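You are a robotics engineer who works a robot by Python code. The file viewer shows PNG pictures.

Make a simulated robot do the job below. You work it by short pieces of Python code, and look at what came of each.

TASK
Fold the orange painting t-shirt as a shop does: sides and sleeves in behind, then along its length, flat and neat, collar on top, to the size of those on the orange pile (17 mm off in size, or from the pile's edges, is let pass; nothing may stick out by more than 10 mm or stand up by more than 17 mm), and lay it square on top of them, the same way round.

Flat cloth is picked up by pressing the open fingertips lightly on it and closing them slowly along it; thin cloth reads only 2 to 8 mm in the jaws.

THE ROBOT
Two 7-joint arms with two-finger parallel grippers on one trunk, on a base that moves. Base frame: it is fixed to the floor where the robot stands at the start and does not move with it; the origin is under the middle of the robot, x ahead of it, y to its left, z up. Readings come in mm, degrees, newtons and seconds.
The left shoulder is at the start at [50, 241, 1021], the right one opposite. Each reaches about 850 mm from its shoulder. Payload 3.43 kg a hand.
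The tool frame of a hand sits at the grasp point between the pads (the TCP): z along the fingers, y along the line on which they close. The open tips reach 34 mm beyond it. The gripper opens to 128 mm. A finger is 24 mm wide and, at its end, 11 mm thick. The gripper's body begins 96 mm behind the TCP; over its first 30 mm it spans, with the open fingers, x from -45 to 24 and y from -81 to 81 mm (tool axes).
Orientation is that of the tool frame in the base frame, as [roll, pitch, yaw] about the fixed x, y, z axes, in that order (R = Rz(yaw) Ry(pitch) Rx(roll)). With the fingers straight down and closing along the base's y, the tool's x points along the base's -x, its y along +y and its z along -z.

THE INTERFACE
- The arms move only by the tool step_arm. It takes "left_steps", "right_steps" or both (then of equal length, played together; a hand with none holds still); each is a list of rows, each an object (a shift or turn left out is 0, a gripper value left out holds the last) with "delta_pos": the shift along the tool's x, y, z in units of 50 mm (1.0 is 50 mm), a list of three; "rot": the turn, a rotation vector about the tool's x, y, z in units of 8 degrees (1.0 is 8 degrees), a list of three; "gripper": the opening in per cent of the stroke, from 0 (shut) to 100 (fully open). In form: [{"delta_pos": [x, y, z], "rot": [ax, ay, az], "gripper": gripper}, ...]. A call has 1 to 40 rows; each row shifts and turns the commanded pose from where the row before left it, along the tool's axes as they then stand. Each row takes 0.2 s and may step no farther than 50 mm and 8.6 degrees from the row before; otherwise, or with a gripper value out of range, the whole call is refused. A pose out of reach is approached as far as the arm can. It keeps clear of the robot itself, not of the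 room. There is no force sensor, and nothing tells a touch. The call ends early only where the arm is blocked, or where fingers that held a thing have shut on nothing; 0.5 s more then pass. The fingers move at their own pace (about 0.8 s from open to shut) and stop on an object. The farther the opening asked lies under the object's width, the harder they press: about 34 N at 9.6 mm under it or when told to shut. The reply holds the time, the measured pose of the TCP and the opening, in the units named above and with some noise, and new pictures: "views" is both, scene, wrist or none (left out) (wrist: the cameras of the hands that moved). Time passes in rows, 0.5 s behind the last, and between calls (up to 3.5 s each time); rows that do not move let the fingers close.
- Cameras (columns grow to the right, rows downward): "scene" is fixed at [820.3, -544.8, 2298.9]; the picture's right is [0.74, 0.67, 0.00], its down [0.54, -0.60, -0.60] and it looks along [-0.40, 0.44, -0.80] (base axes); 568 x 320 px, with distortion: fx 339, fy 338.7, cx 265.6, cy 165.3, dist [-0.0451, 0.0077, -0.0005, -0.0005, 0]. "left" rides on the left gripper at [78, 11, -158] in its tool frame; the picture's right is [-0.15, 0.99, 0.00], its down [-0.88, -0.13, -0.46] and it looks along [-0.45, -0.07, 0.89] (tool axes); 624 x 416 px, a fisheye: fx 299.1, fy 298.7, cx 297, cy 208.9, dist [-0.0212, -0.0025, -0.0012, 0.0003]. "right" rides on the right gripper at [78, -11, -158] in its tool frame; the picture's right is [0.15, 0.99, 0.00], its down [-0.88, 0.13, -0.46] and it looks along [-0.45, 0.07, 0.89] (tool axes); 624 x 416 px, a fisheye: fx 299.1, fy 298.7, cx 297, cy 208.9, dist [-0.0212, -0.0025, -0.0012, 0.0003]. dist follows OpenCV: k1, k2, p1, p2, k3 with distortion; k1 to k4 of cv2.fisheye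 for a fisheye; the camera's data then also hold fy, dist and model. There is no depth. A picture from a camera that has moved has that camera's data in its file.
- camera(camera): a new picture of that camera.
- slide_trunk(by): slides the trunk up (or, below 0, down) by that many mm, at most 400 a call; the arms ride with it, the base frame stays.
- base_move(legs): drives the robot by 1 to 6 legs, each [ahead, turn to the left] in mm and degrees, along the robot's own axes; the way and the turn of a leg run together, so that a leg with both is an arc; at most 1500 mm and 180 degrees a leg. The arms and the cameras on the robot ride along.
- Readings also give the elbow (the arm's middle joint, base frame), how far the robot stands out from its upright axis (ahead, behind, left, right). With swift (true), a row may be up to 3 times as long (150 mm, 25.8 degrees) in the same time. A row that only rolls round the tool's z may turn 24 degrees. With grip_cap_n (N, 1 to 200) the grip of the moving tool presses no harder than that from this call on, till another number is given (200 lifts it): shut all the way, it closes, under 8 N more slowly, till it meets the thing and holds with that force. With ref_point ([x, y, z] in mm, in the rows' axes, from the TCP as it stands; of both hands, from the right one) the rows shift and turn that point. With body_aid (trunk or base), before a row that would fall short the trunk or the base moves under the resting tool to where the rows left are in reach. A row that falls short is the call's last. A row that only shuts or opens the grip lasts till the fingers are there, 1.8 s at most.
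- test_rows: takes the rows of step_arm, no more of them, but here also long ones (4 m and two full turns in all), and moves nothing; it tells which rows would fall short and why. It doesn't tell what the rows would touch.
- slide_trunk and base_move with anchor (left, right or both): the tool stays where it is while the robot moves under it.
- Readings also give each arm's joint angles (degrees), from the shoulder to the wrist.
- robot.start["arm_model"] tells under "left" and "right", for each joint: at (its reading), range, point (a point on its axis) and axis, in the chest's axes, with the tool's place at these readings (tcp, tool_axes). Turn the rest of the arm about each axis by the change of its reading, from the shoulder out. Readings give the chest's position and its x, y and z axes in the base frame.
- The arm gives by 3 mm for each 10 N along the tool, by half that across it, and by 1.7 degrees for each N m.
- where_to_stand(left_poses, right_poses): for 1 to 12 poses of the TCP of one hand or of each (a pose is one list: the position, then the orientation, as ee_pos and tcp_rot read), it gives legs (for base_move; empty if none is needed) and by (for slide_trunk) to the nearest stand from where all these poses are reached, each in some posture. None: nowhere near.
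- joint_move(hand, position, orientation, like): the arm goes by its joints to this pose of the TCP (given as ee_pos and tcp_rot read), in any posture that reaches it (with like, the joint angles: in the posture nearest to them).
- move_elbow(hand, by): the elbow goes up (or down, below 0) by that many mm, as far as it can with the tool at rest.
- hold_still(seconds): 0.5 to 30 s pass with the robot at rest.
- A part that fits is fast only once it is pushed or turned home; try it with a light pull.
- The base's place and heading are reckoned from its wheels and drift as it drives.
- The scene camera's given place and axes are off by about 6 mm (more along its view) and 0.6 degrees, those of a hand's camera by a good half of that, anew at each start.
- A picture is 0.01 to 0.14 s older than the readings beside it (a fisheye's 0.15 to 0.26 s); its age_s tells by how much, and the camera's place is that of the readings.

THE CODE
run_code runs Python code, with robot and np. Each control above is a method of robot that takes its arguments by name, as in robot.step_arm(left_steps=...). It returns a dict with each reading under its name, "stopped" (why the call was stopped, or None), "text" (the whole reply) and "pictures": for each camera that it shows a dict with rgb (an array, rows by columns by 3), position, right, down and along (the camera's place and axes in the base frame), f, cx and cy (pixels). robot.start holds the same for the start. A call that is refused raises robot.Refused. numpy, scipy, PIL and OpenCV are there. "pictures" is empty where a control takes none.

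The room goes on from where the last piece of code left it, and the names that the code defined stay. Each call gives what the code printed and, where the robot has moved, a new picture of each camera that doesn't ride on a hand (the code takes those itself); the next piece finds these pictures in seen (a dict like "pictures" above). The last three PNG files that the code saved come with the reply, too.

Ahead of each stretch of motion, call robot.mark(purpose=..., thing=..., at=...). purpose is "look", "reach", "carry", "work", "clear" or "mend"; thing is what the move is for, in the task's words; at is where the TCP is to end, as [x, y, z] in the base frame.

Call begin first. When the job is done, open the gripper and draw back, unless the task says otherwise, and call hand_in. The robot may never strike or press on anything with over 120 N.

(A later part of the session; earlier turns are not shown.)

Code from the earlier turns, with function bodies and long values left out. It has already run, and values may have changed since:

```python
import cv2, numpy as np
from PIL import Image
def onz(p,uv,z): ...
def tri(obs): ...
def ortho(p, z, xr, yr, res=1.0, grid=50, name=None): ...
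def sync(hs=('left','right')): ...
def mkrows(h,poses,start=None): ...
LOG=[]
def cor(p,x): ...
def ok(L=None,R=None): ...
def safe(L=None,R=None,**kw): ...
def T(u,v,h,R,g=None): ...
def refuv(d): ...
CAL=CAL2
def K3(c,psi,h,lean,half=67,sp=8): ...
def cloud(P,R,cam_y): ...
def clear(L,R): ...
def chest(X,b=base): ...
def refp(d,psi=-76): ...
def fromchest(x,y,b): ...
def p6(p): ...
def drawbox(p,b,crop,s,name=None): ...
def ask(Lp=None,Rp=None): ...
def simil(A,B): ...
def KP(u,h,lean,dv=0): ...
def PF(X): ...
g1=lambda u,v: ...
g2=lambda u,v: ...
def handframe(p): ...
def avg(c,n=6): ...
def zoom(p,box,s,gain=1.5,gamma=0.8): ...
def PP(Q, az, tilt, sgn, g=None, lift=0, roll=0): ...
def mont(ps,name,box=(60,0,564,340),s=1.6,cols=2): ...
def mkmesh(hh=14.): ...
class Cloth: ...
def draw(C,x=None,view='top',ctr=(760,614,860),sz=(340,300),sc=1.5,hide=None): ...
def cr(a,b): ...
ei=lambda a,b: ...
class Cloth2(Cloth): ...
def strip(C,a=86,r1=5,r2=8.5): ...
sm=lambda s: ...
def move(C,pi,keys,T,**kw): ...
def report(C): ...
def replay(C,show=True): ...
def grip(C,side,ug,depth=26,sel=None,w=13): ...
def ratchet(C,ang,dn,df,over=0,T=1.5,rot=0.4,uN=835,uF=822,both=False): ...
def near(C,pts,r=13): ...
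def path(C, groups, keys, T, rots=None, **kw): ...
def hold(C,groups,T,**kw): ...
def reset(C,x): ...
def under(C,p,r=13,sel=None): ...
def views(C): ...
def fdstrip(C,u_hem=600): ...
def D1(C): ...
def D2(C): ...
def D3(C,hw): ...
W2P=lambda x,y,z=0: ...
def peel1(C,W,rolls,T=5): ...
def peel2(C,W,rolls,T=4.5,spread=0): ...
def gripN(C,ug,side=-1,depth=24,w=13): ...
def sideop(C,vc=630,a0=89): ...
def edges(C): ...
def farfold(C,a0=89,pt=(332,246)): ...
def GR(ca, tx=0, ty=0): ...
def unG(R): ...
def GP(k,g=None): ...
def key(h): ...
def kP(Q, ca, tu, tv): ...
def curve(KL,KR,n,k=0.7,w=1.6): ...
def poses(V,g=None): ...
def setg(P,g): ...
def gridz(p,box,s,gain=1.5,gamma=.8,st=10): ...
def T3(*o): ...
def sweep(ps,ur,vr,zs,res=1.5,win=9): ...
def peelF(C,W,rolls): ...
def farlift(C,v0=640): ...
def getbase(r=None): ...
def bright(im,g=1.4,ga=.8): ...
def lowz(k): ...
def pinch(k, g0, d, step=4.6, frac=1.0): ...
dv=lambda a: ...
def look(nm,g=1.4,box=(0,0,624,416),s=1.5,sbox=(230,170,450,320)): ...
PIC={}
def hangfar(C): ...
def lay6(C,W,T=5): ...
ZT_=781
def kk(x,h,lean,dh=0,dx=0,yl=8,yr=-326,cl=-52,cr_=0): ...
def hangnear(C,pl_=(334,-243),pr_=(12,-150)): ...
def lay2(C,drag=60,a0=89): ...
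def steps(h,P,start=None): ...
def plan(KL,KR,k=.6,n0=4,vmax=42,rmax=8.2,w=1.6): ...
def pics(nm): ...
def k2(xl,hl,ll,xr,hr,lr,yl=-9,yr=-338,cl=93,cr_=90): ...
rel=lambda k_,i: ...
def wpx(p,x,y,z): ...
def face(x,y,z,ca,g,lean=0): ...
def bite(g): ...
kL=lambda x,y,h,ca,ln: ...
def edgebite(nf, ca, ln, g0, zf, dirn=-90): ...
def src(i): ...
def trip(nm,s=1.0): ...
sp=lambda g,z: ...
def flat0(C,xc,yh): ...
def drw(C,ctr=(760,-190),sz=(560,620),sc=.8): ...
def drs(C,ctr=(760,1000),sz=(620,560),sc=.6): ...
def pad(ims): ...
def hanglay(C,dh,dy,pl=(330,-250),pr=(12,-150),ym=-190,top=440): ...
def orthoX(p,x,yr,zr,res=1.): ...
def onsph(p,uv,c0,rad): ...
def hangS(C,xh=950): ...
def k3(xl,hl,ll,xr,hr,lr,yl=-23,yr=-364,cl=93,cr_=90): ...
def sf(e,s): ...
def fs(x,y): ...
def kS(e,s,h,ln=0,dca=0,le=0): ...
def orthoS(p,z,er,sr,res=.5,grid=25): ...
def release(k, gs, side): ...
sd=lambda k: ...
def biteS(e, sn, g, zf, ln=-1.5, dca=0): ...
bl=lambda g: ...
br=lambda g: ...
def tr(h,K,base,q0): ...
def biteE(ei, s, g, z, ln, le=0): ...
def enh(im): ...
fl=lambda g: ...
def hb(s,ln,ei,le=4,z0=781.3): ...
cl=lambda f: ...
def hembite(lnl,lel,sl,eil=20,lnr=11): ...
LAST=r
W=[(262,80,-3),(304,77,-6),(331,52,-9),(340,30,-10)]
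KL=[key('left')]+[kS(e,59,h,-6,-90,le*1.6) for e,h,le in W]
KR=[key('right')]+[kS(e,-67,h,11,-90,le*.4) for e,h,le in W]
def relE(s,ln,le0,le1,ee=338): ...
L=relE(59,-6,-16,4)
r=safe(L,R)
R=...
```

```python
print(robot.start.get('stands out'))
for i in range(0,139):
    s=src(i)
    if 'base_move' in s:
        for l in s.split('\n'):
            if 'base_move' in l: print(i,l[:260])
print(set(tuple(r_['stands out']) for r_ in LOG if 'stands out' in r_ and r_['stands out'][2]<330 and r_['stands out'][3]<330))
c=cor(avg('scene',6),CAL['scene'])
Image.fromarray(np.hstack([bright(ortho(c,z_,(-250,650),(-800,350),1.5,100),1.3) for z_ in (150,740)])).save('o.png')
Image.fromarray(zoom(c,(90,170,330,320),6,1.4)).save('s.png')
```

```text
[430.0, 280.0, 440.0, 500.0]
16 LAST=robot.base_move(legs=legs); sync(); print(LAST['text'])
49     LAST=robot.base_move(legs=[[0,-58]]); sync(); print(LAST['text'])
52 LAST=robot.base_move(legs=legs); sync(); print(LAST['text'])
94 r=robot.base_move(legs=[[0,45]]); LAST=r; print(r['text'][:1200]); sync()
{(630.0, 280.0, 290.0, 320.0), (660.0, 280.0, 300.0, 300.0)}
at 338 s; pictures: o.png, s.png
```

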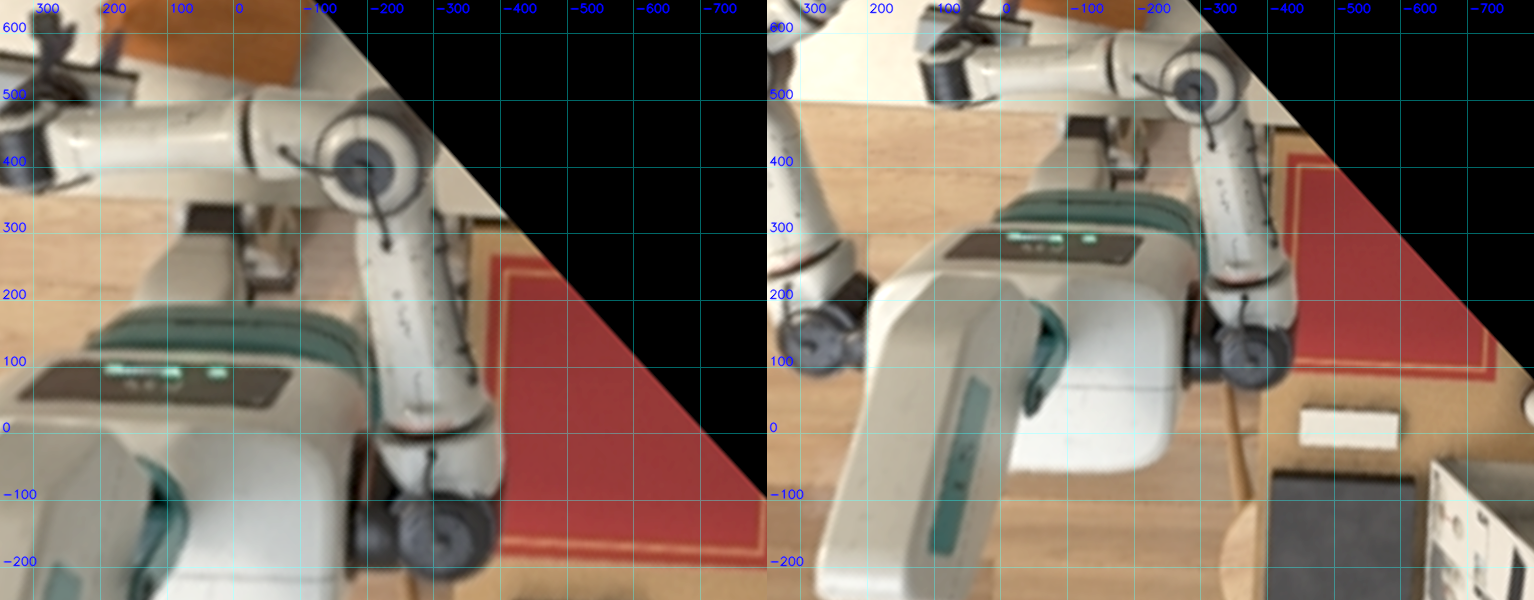

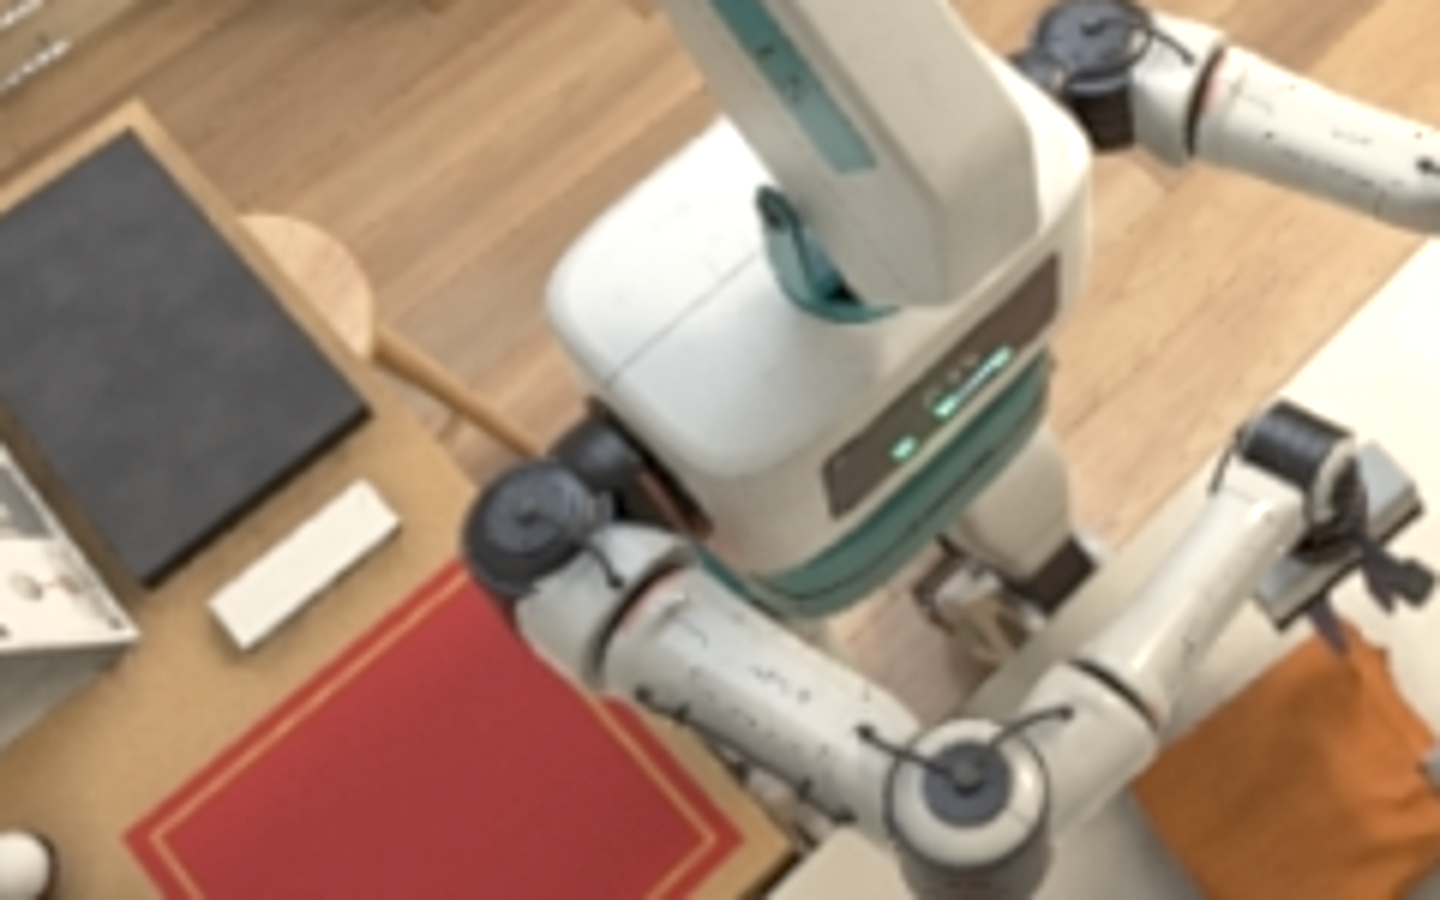

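```python
robot.mark(purpose='reach',thing='collar corners of the folded orange t-shirt',at=[805.,-53.,820.])
r=robot.base_move(legs=[[0,13]],anchor='both'); LAST=r; print(r['stopped']); base=getbase(); print(base)
k_l,k_r=key('left'),key('right'); sync(); print(key('left')-k_l,key('right')-k_r)
a,b,c=pics('fb0')
Image.fromarray(bright(np.hstack([orthoS(p_,z_,(290,410),(-110,110),.27) for z_ in (786,) for p_ in (a,b,c)]),1.3)).save('o.png')
for le,ln in ((-16,9),(-18,9)):
    L,R=plan([key('left'),kS(366,66,40,-5,-90,le),kS(365,66,7,-5,-90,le)],[key('right'),kS(366,-68,40,ln,-90,le),kS(365,-68,7,ln,-90,le)],n0=6)
    print(le,ln,ok(L,R))
```

```text
None
(265.9, -176.8, 10.824500911508487)
[-0.3  0.6 -0.4 -0.  -0.  -0.1] [-0.   0.6  0.2  0.3  0.1  0.1]
rows 7 [(17.1, 5.7), (17.0, 7.5)] clear 23
-16 9 True
rows 7 [(17.5, 6.2), (17.5, 8.0)] clear 23
-18 9 True
at 341 s; pictures: scene, o.png
```

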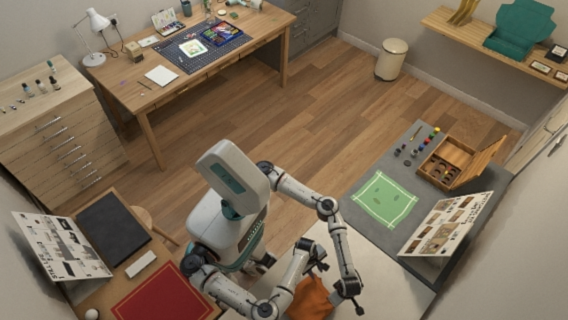

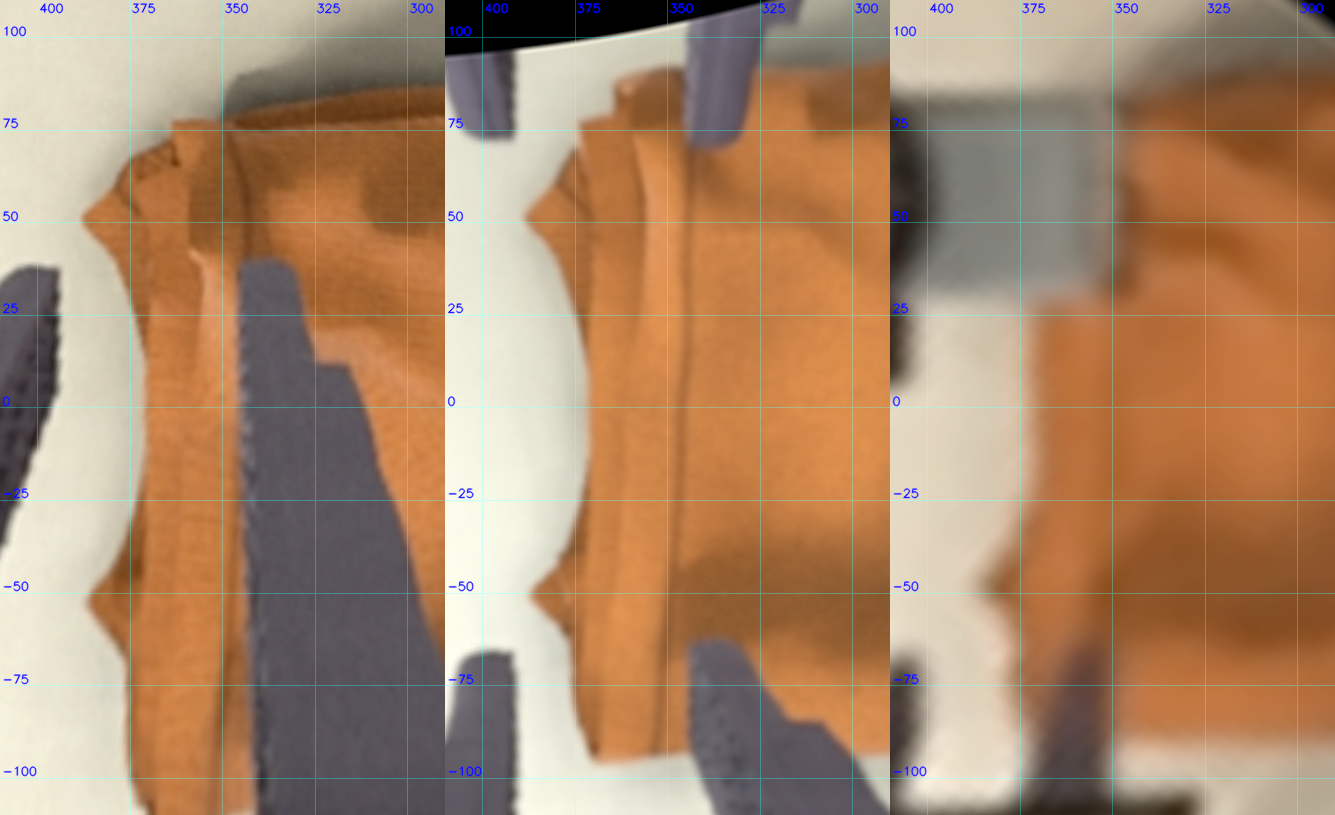

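```python
def fb(s,ln,ei,t=12,zmin=788.0):
    sn,cs=np.sin(np.radians(t)),np.cos(np.radians(t)); zo=780.8+11*sn+12*abs(np.sin(np.radians(ln)))
    return lambda g:kS(ei+cs*g/2,s,max(zo+g*sn,zmin+12*abs(np.sin(np.radians(ln)))*.5)-g/2*sn-ZT_,ln,-90,-t)
fL=fb(63,-4,342); fR=fb(-66,8.5,343)
L,R=plan([key('left'),fL(51)+[0,0,36,0,0,0],fL(51)],[key('right'),fR(47)+[0,0,36,0,0,0],fR(47)],n0=8,k=.85)
gl=[46,41,36,31,26,21,16,12]; gr=[43,38,34,29,25,20,16,12]
Lc=[GP(fL(g),g) for g in gl]+[GP(fL(10),0),GP(fL(9)+[0,0,.5,0,0,0],0)]; Rc=[GP(fR(g),g) for g in gr]+[GP(fR(10),0),GP(fR(9)+[0,0,.5,0,0,0],0)]
L2,R2=plan([fL(9)+[0,0,.5,0,0,0],kS(345,63,28,-5,-90,-12),kS(336,63,62,-5,-90,-12)],[fR(9)+[0,0,.5,0,0,0],kS(346,-66,28,9,-90,-12),kS(337,-66,62,9,-90,-12)],n0=5,k=.6)
LL=setg(L,51)+Lc+setg(L2,0); RR=setg(R,47)+Rc+setg(R2,0); print(len(LL),clear(LL,RR).min())
r=safe(LL,RR) if clear(LL,RR).min()>10 else None
if r:
    a,b,c=pics('fb1')
    Image.fromarray(np.hstack([zoom(a,(160,40,560,330),2.3,1.6),zoom(b,(160,0,560,290),2.3,1.7)])).save('l.png')
    Image.fromarray(zoom(c,(260,250,370,320),10,1.3)).save('s.png')
```

```text
rows 8 [(14.6, 4.8), (14.6, 6.7)] clear 13
rows 5 [(14.8, 0.5), (14.7, 0.3)] clear 16
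23 13.14082579097817
left at [794.4 -84.4 875.7] err [ 0.3 -0.3 -0.4] ang 0.2 gap 4.4 q [89.5, 3.5, -90.7, 52.1, 102.9, -88.5, -154.7] elb [575.0, 127.0, 1110.0]
right at [660.  -53.9 876. ] err [-0.3 -0.2  0.2] ang 0.3 gap 6.1 q [99.3, -6.3, -101.9, 81.3, -83.5, 92.8, 109.1] elb [648.0, -295.0, 1158.0]
t 345.9 stopped None chest [266.0, -176.7, 1113.3]
at 346 s; pictures: scene, l.png, s.png
```

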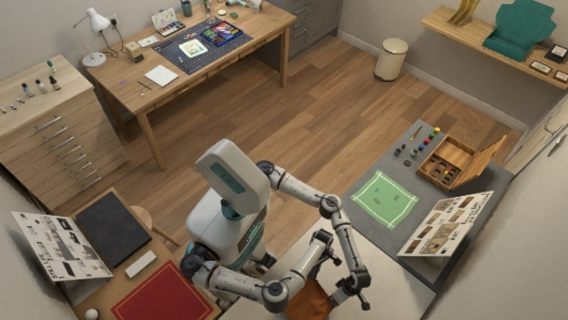

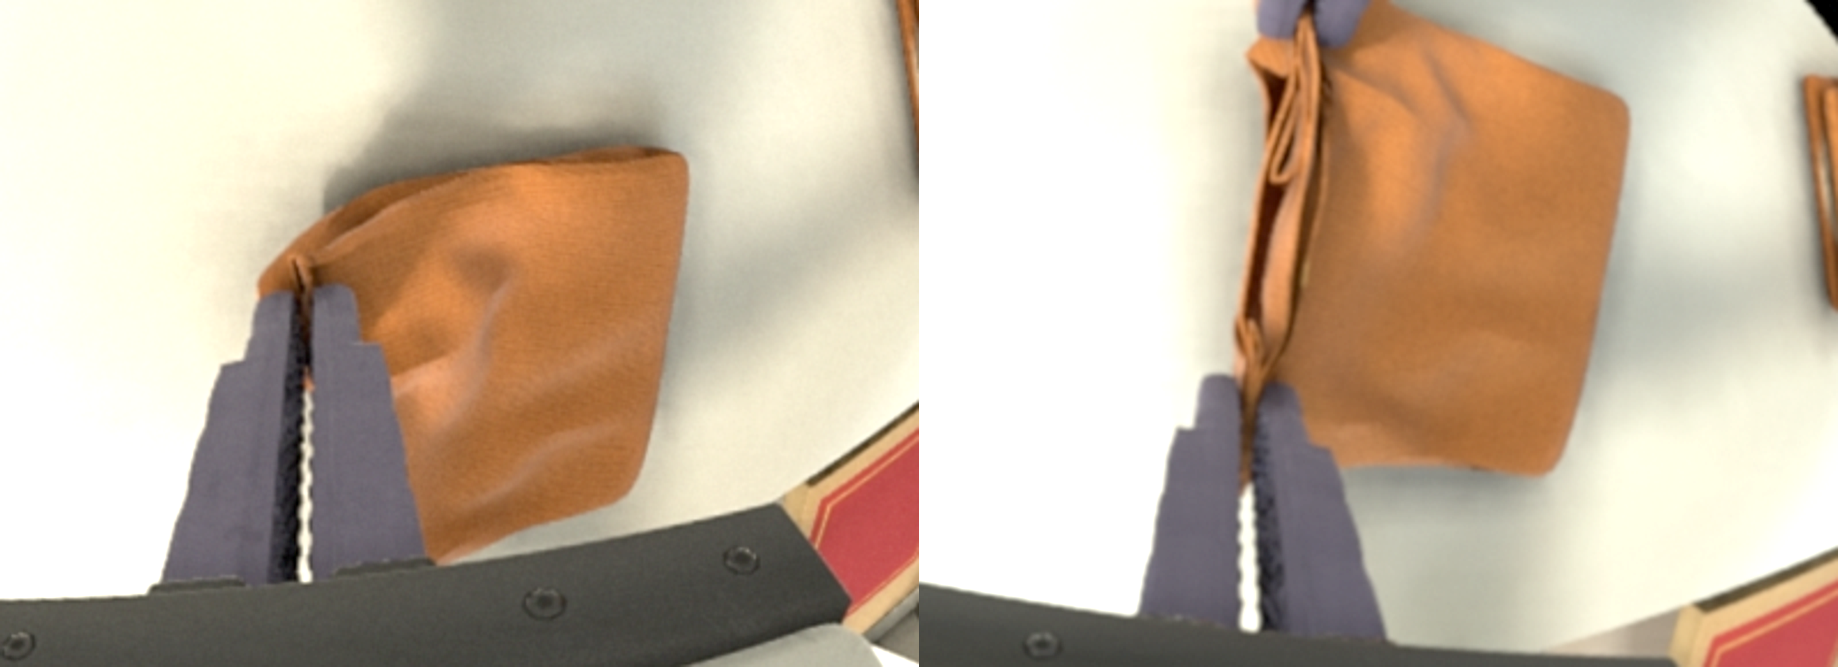

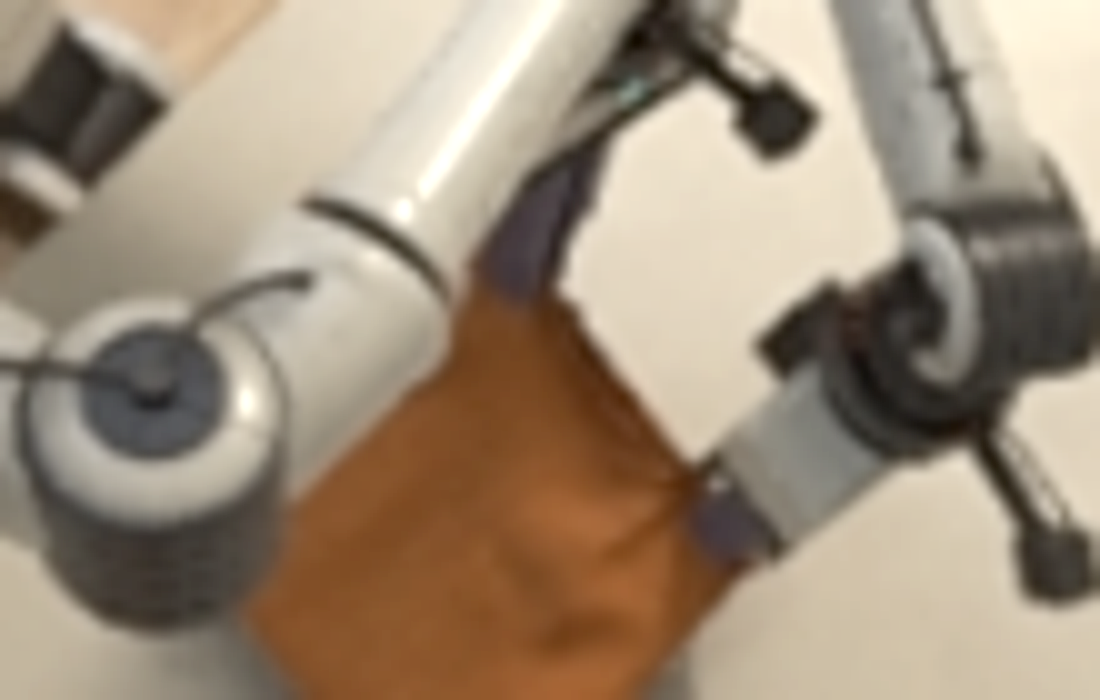

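```python
a=cor(avg('left',10),CAL['left']); b=cor(avg('right',10),CAL['right']); PIC['fb1']=(a,b,c)
Image.fromarray(np.hstack([gridz(a,(250,110,350,220),8,1.8,.9,20),gridz(b,(280,0,370,110),8,1.7,.9,20)])).save('l.png')
Image.fromarray(gridz(b,(265,110,355,220),8,1.8,.9,20)).save('s.png')
for z in (785,800,815,830,845): 
    X=onz(b,(303,22),z)[0]; print(z,fs(*X[:2]))
```

```text
785 [339.1  64.3]
800 [342.   59.5]
815 [345.   54.7]
830 [347.9  49.9]
845 [350.9  45.1]
at 346 s; pictures: l.png, s.png
```

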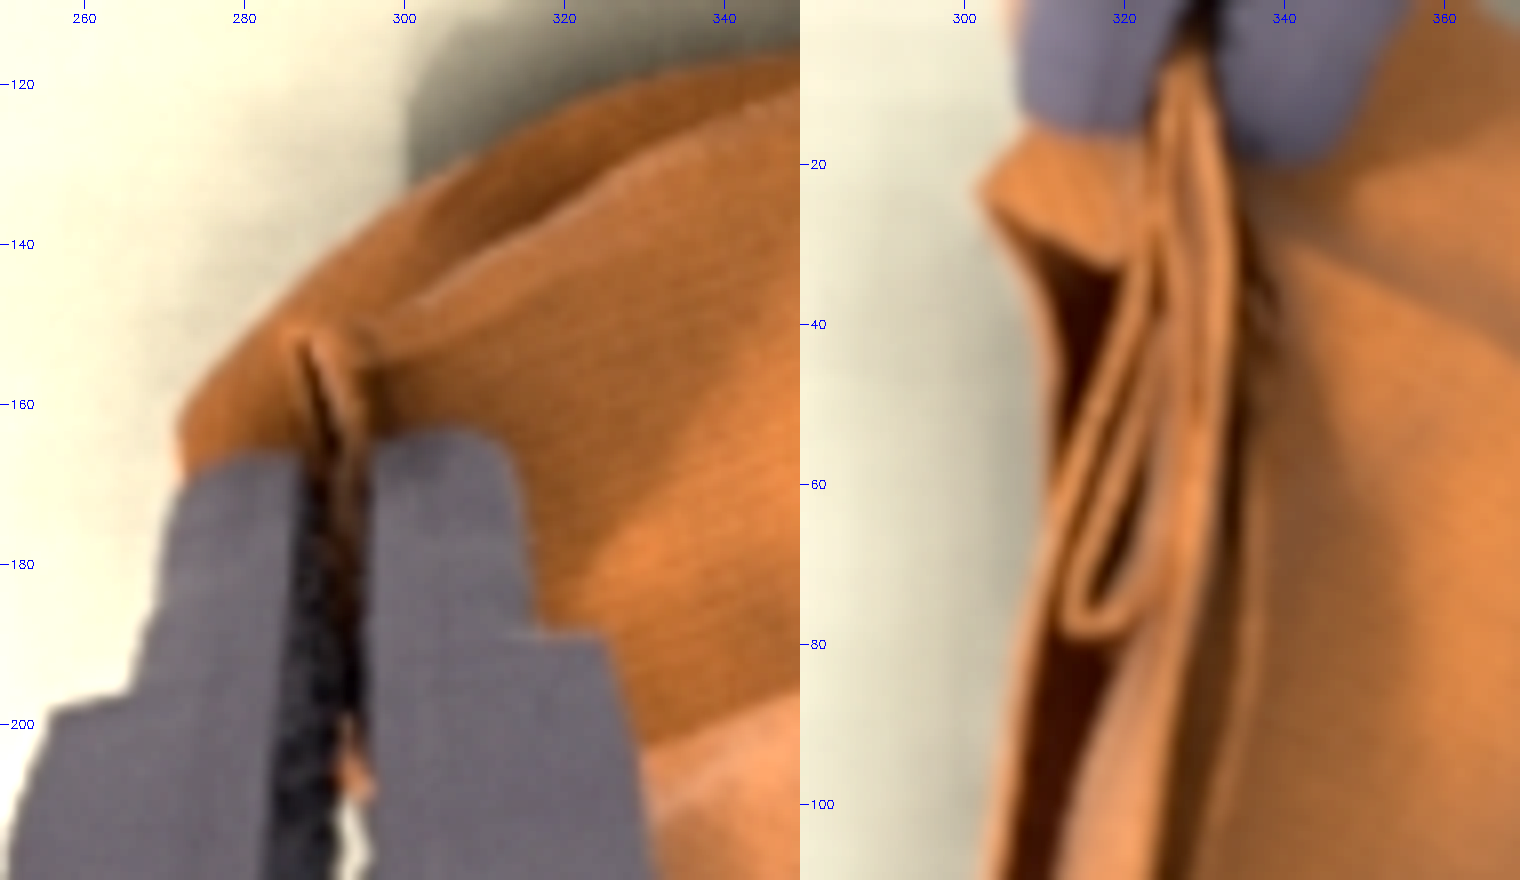

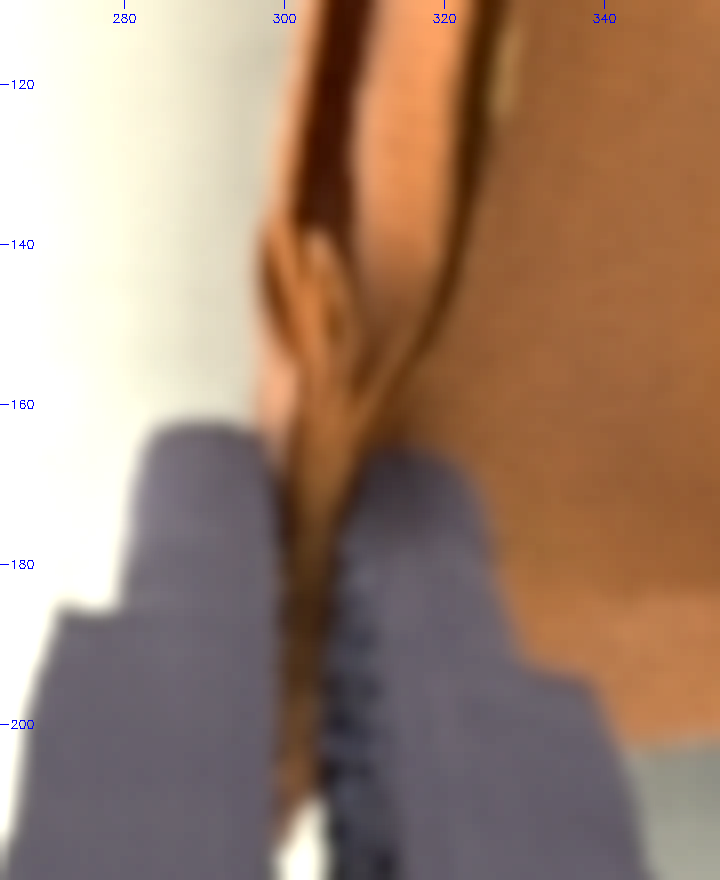

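```python
L=[GP(kS(e,63,h,-5,-90,le),g) for e,h,le,g in ((339,60,-14,16),(342,57,-18,32),(345,55,-22,48),(346,54,-25,54))]
print(clear(L,[GP(key('right'))]*4).min())
robot.mark(purpose='mend',thing='far collar corner of the folded orange t-shirt',at=[797.,-72.,835.])
r=safe(L,None)
if r:
    a,b,c=pics('fb2')
    Image.fromarray(np.hstack([gridz(a,(210,80,410,300),4.2,1.7,.9,20),gridz(b,(240,0,440,220),4.2,1.7,.9,20)])).save('l.png')
    print([(fs(*p_['position'][:2]),p_['position'][2]) for p_ in (a,b)])
```

```text
18.102082234281752
left at [798.5 -67.6 865.6] err [ 0.8 -0.4 -0.1] ang 0.1 gap 54.1 q [84.2, 8.5, -84.7, 48.6, 108.1, -87.4, -164.3] elb [567.0, 153.0, 1084.0]
t 347.2 stopped None chest [266.0, -176.8, 1113.3]
[(array([410.6, 156. ]), np.float64(1003.6575150334793)), (array([389.2, -17.4]), np.float64(1040.1308907302516))]
at 347 s; pictures: scene, l.png
```

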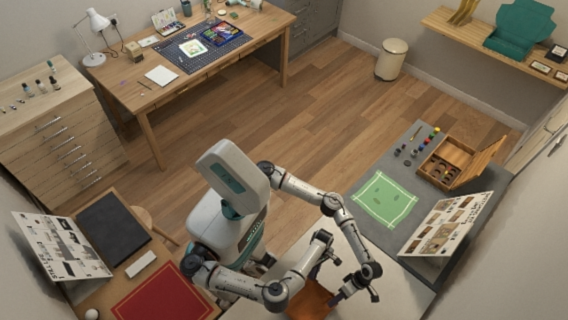

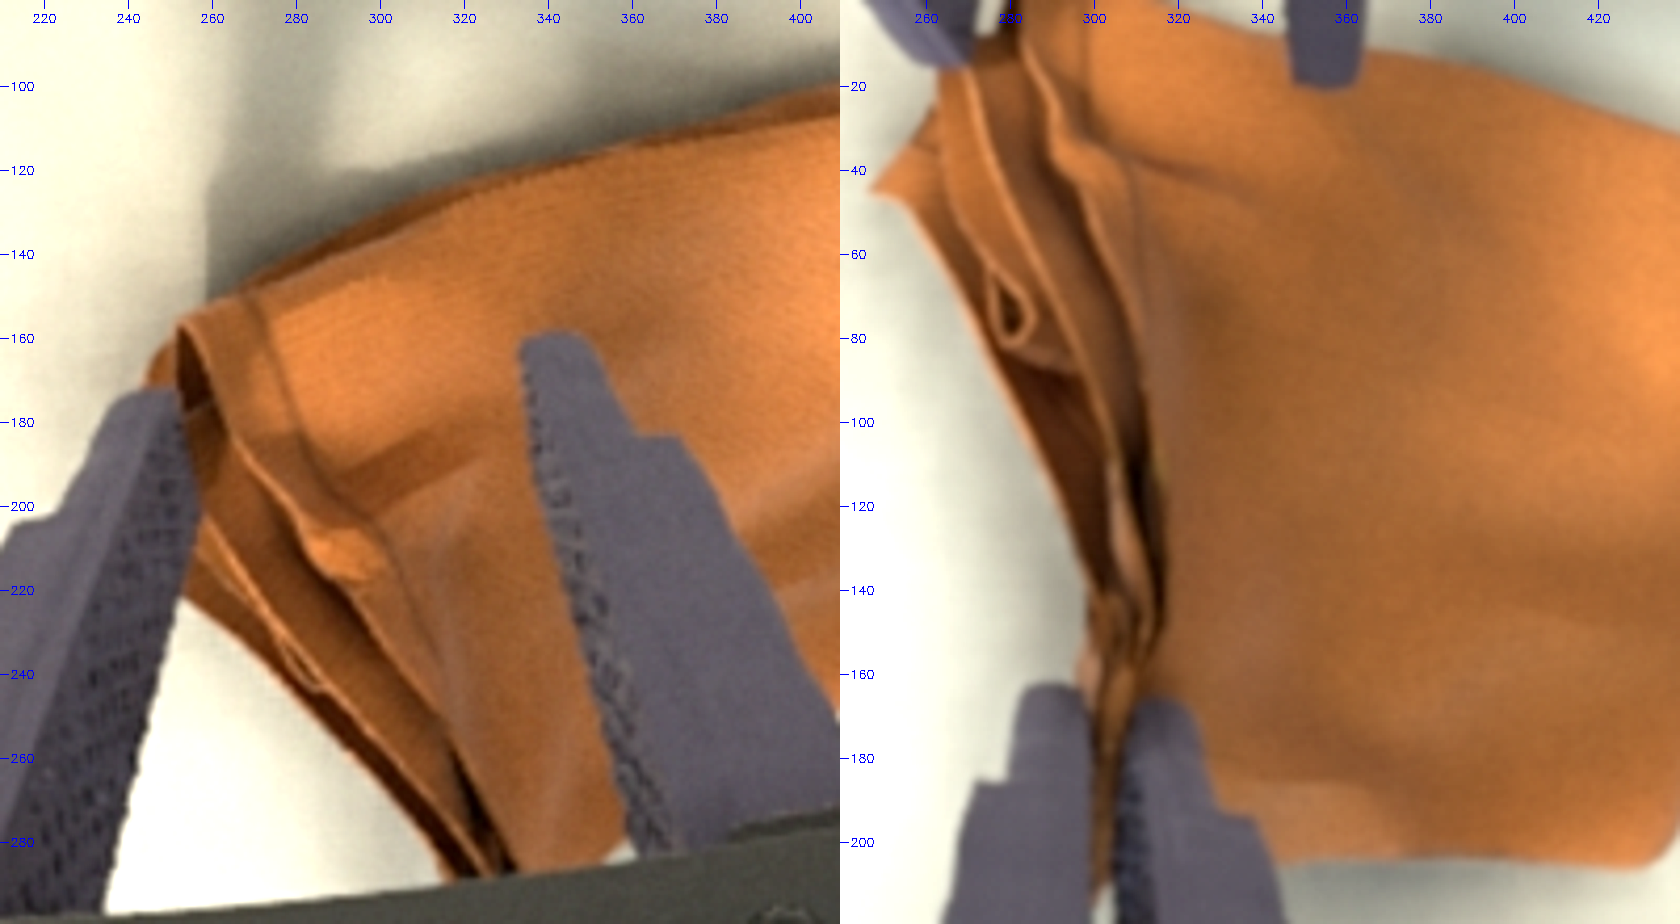

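```python
def tS(obs):
    X,e=tri(obs); return fs(*X[:2]),round(X[2],1),e
print('flap loop end',tS([(a,(286,244)),(b,(281,82))]))
print('bump',tS([(a,(293,216)),(b,(301,43))]))
print('bump2',tS([(a,(281,204)),(b,(290,33))]))
for z in (785,795,805,815,825):
    print(z,'tip',fs(*onz(b,(247,44),z)[0][:2]),'neckbase',fs(*onz(b,(257,31),z)[0][:2]),'sh',fs(*onz(b,(262,24),z)[0][:2]),'| L hem corner',fs(*onz(a,(252,157),z)[0][:2]),'L shoulder',fs(*onz(a,(245,168),z)[0][:2]),'collar edge',fs(*onz(a,(252,221),z)[0][:2]))
for z in (850,860,870): print(z,'near tip',fs(*onz(b,(300,141),z)[0][:2]))
# collar edge by epipolar match
cl_=np.array([(252,221),(265,232),(280,247),(295,263),(308,277)],float); cr2=np.array([(247,44),(255,48),(263,60),(272,76),(281,93),(290,112),(298,133)],float)
t_=np.linspace(0,6,200); crs=np.c_[np.interp(t_,range(7),cr2[:,0]),np.interp(t_,range(7),cr2[:,1])]
for u in cl_:
    res=[tri([(a,u),(b,v)]) for v in crs]; i=np.argmin([np.abs(e).sum() for X,e in res]); print(u,crs[i],fs(*res[i][0][:2]),res[i][0][2].round(1),res[i][1])
```

```text
flap loop end (array([355.4,   2.4]), np.float64(821.1), [array([-0.5,  0.2]), array([ 0.5, -0. ])])
bump (array([347.6,  32.7]), np.float64(830.3), [array([ 0.8, -0.3]), array([-0.9,  0. ])])
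bump2 (array([354. ,  41.3]), np.float64(822.8), [array([-0.8,  0.3]), array([ 0.9, -0. ])])
785 tip [383.6  36. ] neckbase [377.  49.] sh [373.7  56.2] | L hem corner [358.2  68.6] L shoulder [365.7  61.3] collar edge [370.7  11.1]
795 tip [383.9  33.9] neckbase [377.5  46.4] sh [374.3  53.3] | L hem corner [360.6  72.6] L shoulder [367.8  65.6] collar edge [372.5  17.7]
805 tip [384.1  31.8] neckbase [377.9  43.8] sh [374.9  50.4] | L hem corner [363.   76.6] L shoulder [369.8  70. ] collar edge [374.4  24.3]
815 tip [384.3  29.7] neckbase [378.4  41.2] sh [375.5  47.5] | L hem corner [365.4  80.6] L shoulder [371.9  74.3] collar edge [376.2  30.9]
825 tip [384.5  27.6] neckbase [378.9  38.6] sh [376.2  44.6] | L hem corner [367.7  84.6] L shoulder [373.9  78.6] collar edge [378.   37.6]
850 near tip [342.7 -37.5]
860 near tip [345.1 -36.5]
870 near tip [347.6 -35.4]
[252. 221.] [258.1  52.6] [374.6  25.3] 806.5 [array([ 0., -0.]), array([-0.,  0.])]
[265. 232.] [265.9  65.1] [367.7  15. ] 812.4 [array([-0.,  0.]), array([ 0., -0.])]
[280. 247.] [274.6  80.9] [360.7   2.5] 821.9 [array([-0.,  0.]), array([ 0., -0.])]
[295. 263.] [283.5  98.3] [354.3 -10.2] 832.8 [array([-0.,  0.]), array([ 0., -0.])]
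[308. 277.] [292.2 117.8] [348.1 -23. ] 841.0 [array([ 0., -0.]), array([-0.,  0.])]
at 347 s; pictures: none, as the robot has not moved
```

```python
yw=np.radians(17); t=27; sn,cs=np.sin(np.radians(t)),np.cos(np.radians(t)); side=-8
dc=np.array([np.cos(yw),-np.sin(yw)]); dp=np.array([np.sin(yw),np.cos(yw)]); tl=-t*dc+side*dp
zo=781.4+11*sn+12*abs(np.sin(np.radians(side)))
def fL(g):
    p=np.array([346,58.])+dc*cs*g/2; return kS(p[0],p[1],max(zo+g*sn,799.5)-g/2*sn-ZT_,tl[1],-90+17,tl[0])
L,_=plan([key('left'),fL(58)+[0,0,26,0,0,0],fL(58)],None,n0=7,k=.8)
Lc=[GP(fL(g),g) for g in (52,46,40,35,30,25,20,15,12)]+[GP(fL(9),0),GP(fL(8)+[0,0,.5,0,0,0],0)]
L2,_=plan([fL(8)+[0,0,.5,0,0,0],kS(345,60,40,-3,-80,-20),kS(337,61,62,-5,-89,-12)],None,n0=5,k=.6)
LL=setg(L,58)+Lc+setg(L2,0); cc=clear(LL,[GP(key('right'))]*len(LL)); print(tl,cc.round())
r=safe(LL,None) if cc.min()>8 else None
if r:
    a,b,c=pics('fb3')
    Image.fromarray(np.hstack([gridz(a,(210,80,410,300),4.2,1.7,.9,20),gridz(b,(240,0,440,220),4.2,1.7,.9,20)])).save('l.png')
```

```text
rows 7 [(14.1, 5.3)] clear None
rows 5 [(14.0, 5.9)] clear None
[-28.2   0.2] [27. 25. 26. 28. 31. 36. 39. 38. 37. 36. 35. 35. 34. 33. 31. 30. 30. 29. 23. 17. 13. 14. 16.]
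left at [792.8 -82.7 876.5] err [ 0.5 -0.   0.4] ang 0.2 gap 6.1 q [90.1, 4.0, -91.3, 52.9, 103.7, -88.4, -153.7] elb [575.0, 129.0, 1111.9]
t 352.2 stopped None chest [265.9, -176.8, 1111.7]
at 352 s; pictures: scene, l.png
```

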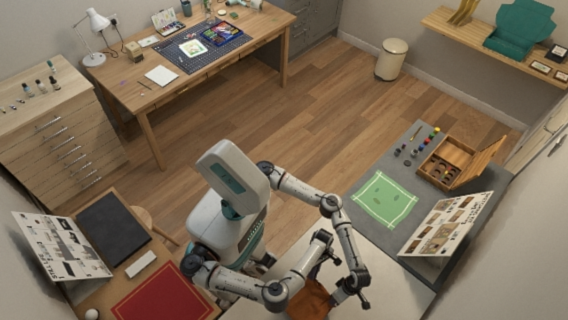

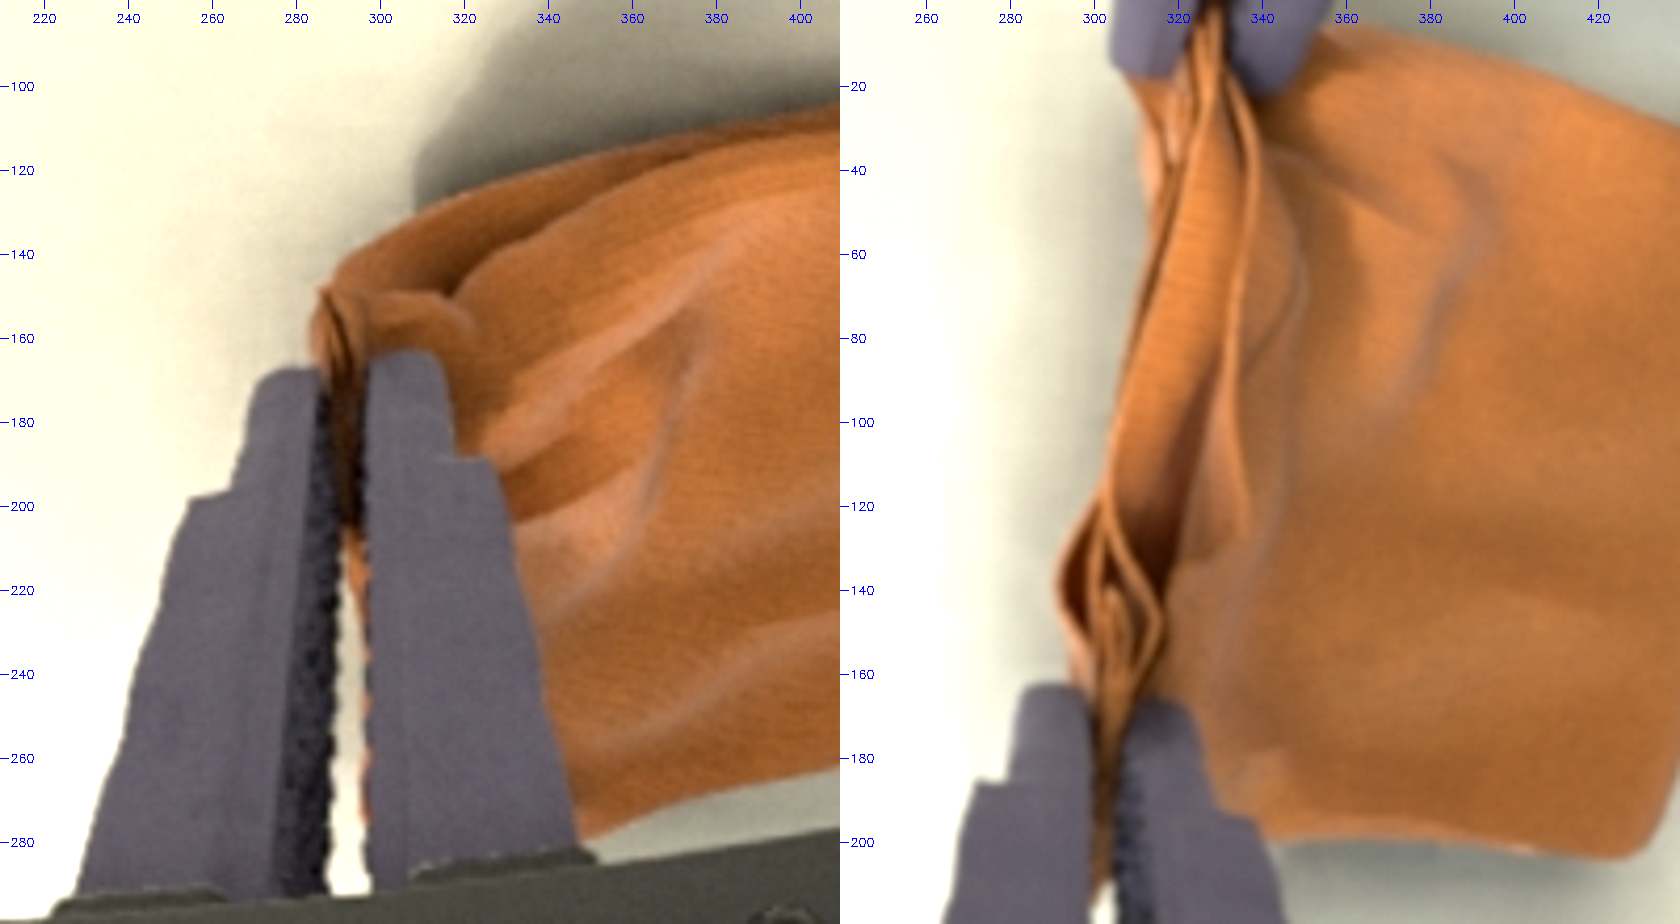

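```python
a=cor(avg('left',14),CAL['left']); b=cor(avg('right',14),CAL['right']); PIC['fb3']=(a,b,c)
def sharp(im,s=6,k=1.2): 
    f=im.astype(np.float32); return np.clip(f+k*(f-cv2.GaussianBlur(f,(0,0),s)),0,255).astype(np.uint8)
Image.fromarray(np.hstack([sharp(gridz(a,(265,130,330,230),10,2.0,.75,10),10),sharp(gridz(b,(290,0,360,100),10,1.7,.9,10),14)])).save('l.png')
Image.fromarray(zoom(cor(avg('scene',8),CAL['scene']),(300,265,350,315),18,1.4)).save('s.png')
```

```text
at 352 s; pictures: l.png, s.png
```

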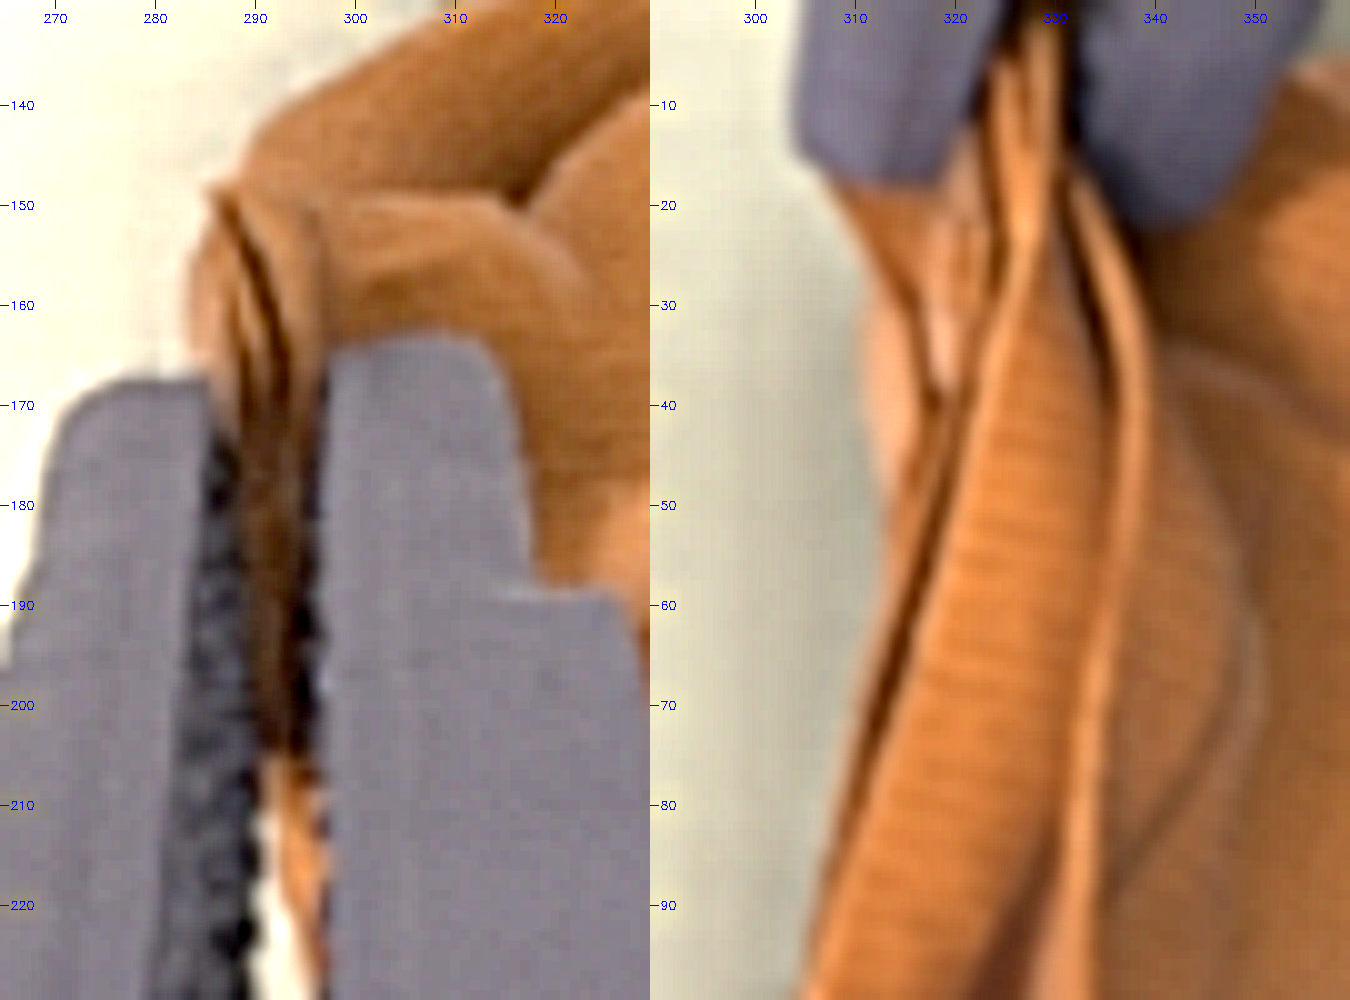

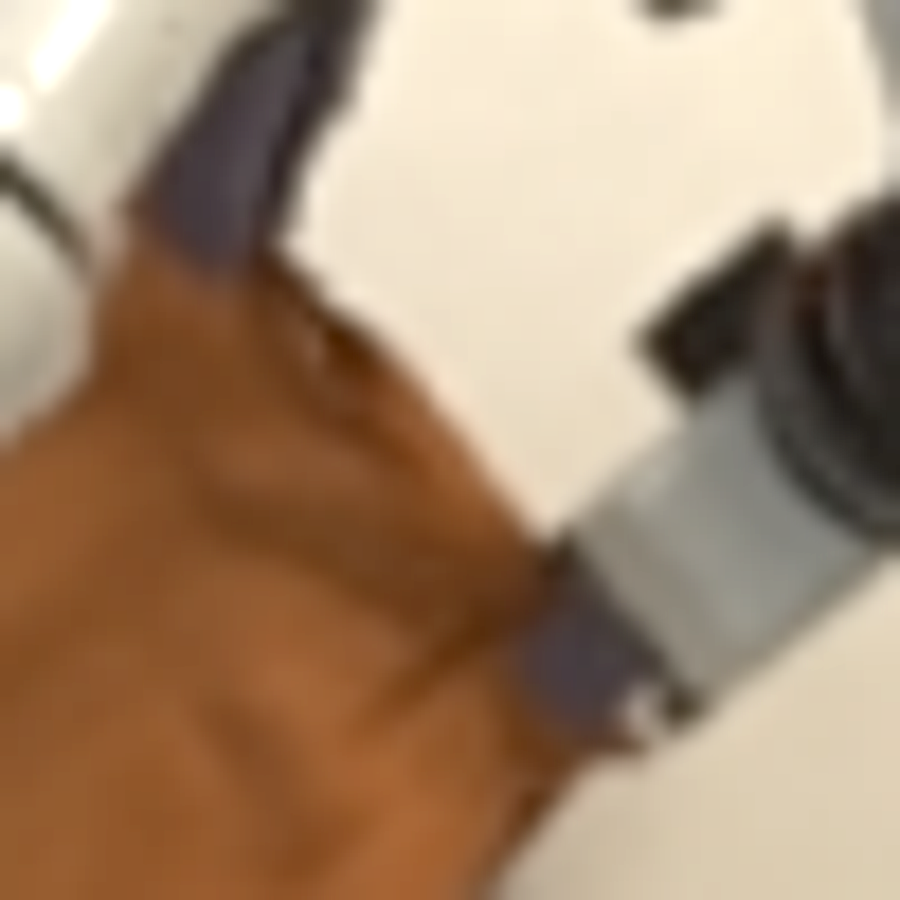

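```python
def kM(m,z,phi,hs,lnL,lnR,le,leR=None):
    s_=dv(phi); e_=dv(phi+90); m=np.array(m,float); leR=le if leR is None else leR
    return np.r_[m+hs*s_,z,phi,lnL*s_+le*e_],np.r_[m-hs*s_,z,phi,lnR*s_+leR*e_]
ks=[kM(sf(318,-2),781+122,-12.4,64.5,-5,9,-9),kM(sf(296,-2),781+190,-10,65,-5,9,-4),kM(sf(290,4),781+245,4,65,-3,11,0),kM(sf(296,14),781+282,24,65,0,14,0)]
L,R=plan([key('left')]+[k_[0] for k_ in ks],[key('right')]+[k_[1] for k_ in ks],n0=16,k=.6)
robot.mark(purpose='carry',thing='folded orange t-shirt, to the orange pile',at=[845.,-625.,895.])
r=safe(L,R) if clear(L,R).min()>8 else None
if r:
    a,b,c=pics('cy0')
    Image.fromarray(np.hstack([zoom(a,(160,40,460,300),3,1.6),zoom(b,(160,0,460,260),3,1.7)])).save('l.png')
    Image.fromarray(zoom(c,(250,230,370,320),9,1.3)).save('s.png')
```

```text
rows 16 [(23.3, 5.3), (23.8, 5.4)] clear 17
left at [ 793.2  -93.  1096.7] err [ 0.6 -0.5 -0.3] ang 0.2 gap 5.1 q [114.4, -7.6, -89.4, 37.3, 107.1, -107.3, -119.1] elb [554.0, 62.0, 1238.0]
right at [ 666.8 -148.4 1096. ] err [0.5 0.3 0. ] ang 0.5 gap 6.1 q [114.9, 23.2, -77.1, 104.3, -75.1, 101.1, 71.6] elb [639.0, -457.0, 1239.0]
t 356.2 stopped None chest [265.9, -176.8, 1111.5]
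at 358 s; pictures: scene, l.png, s.png
```

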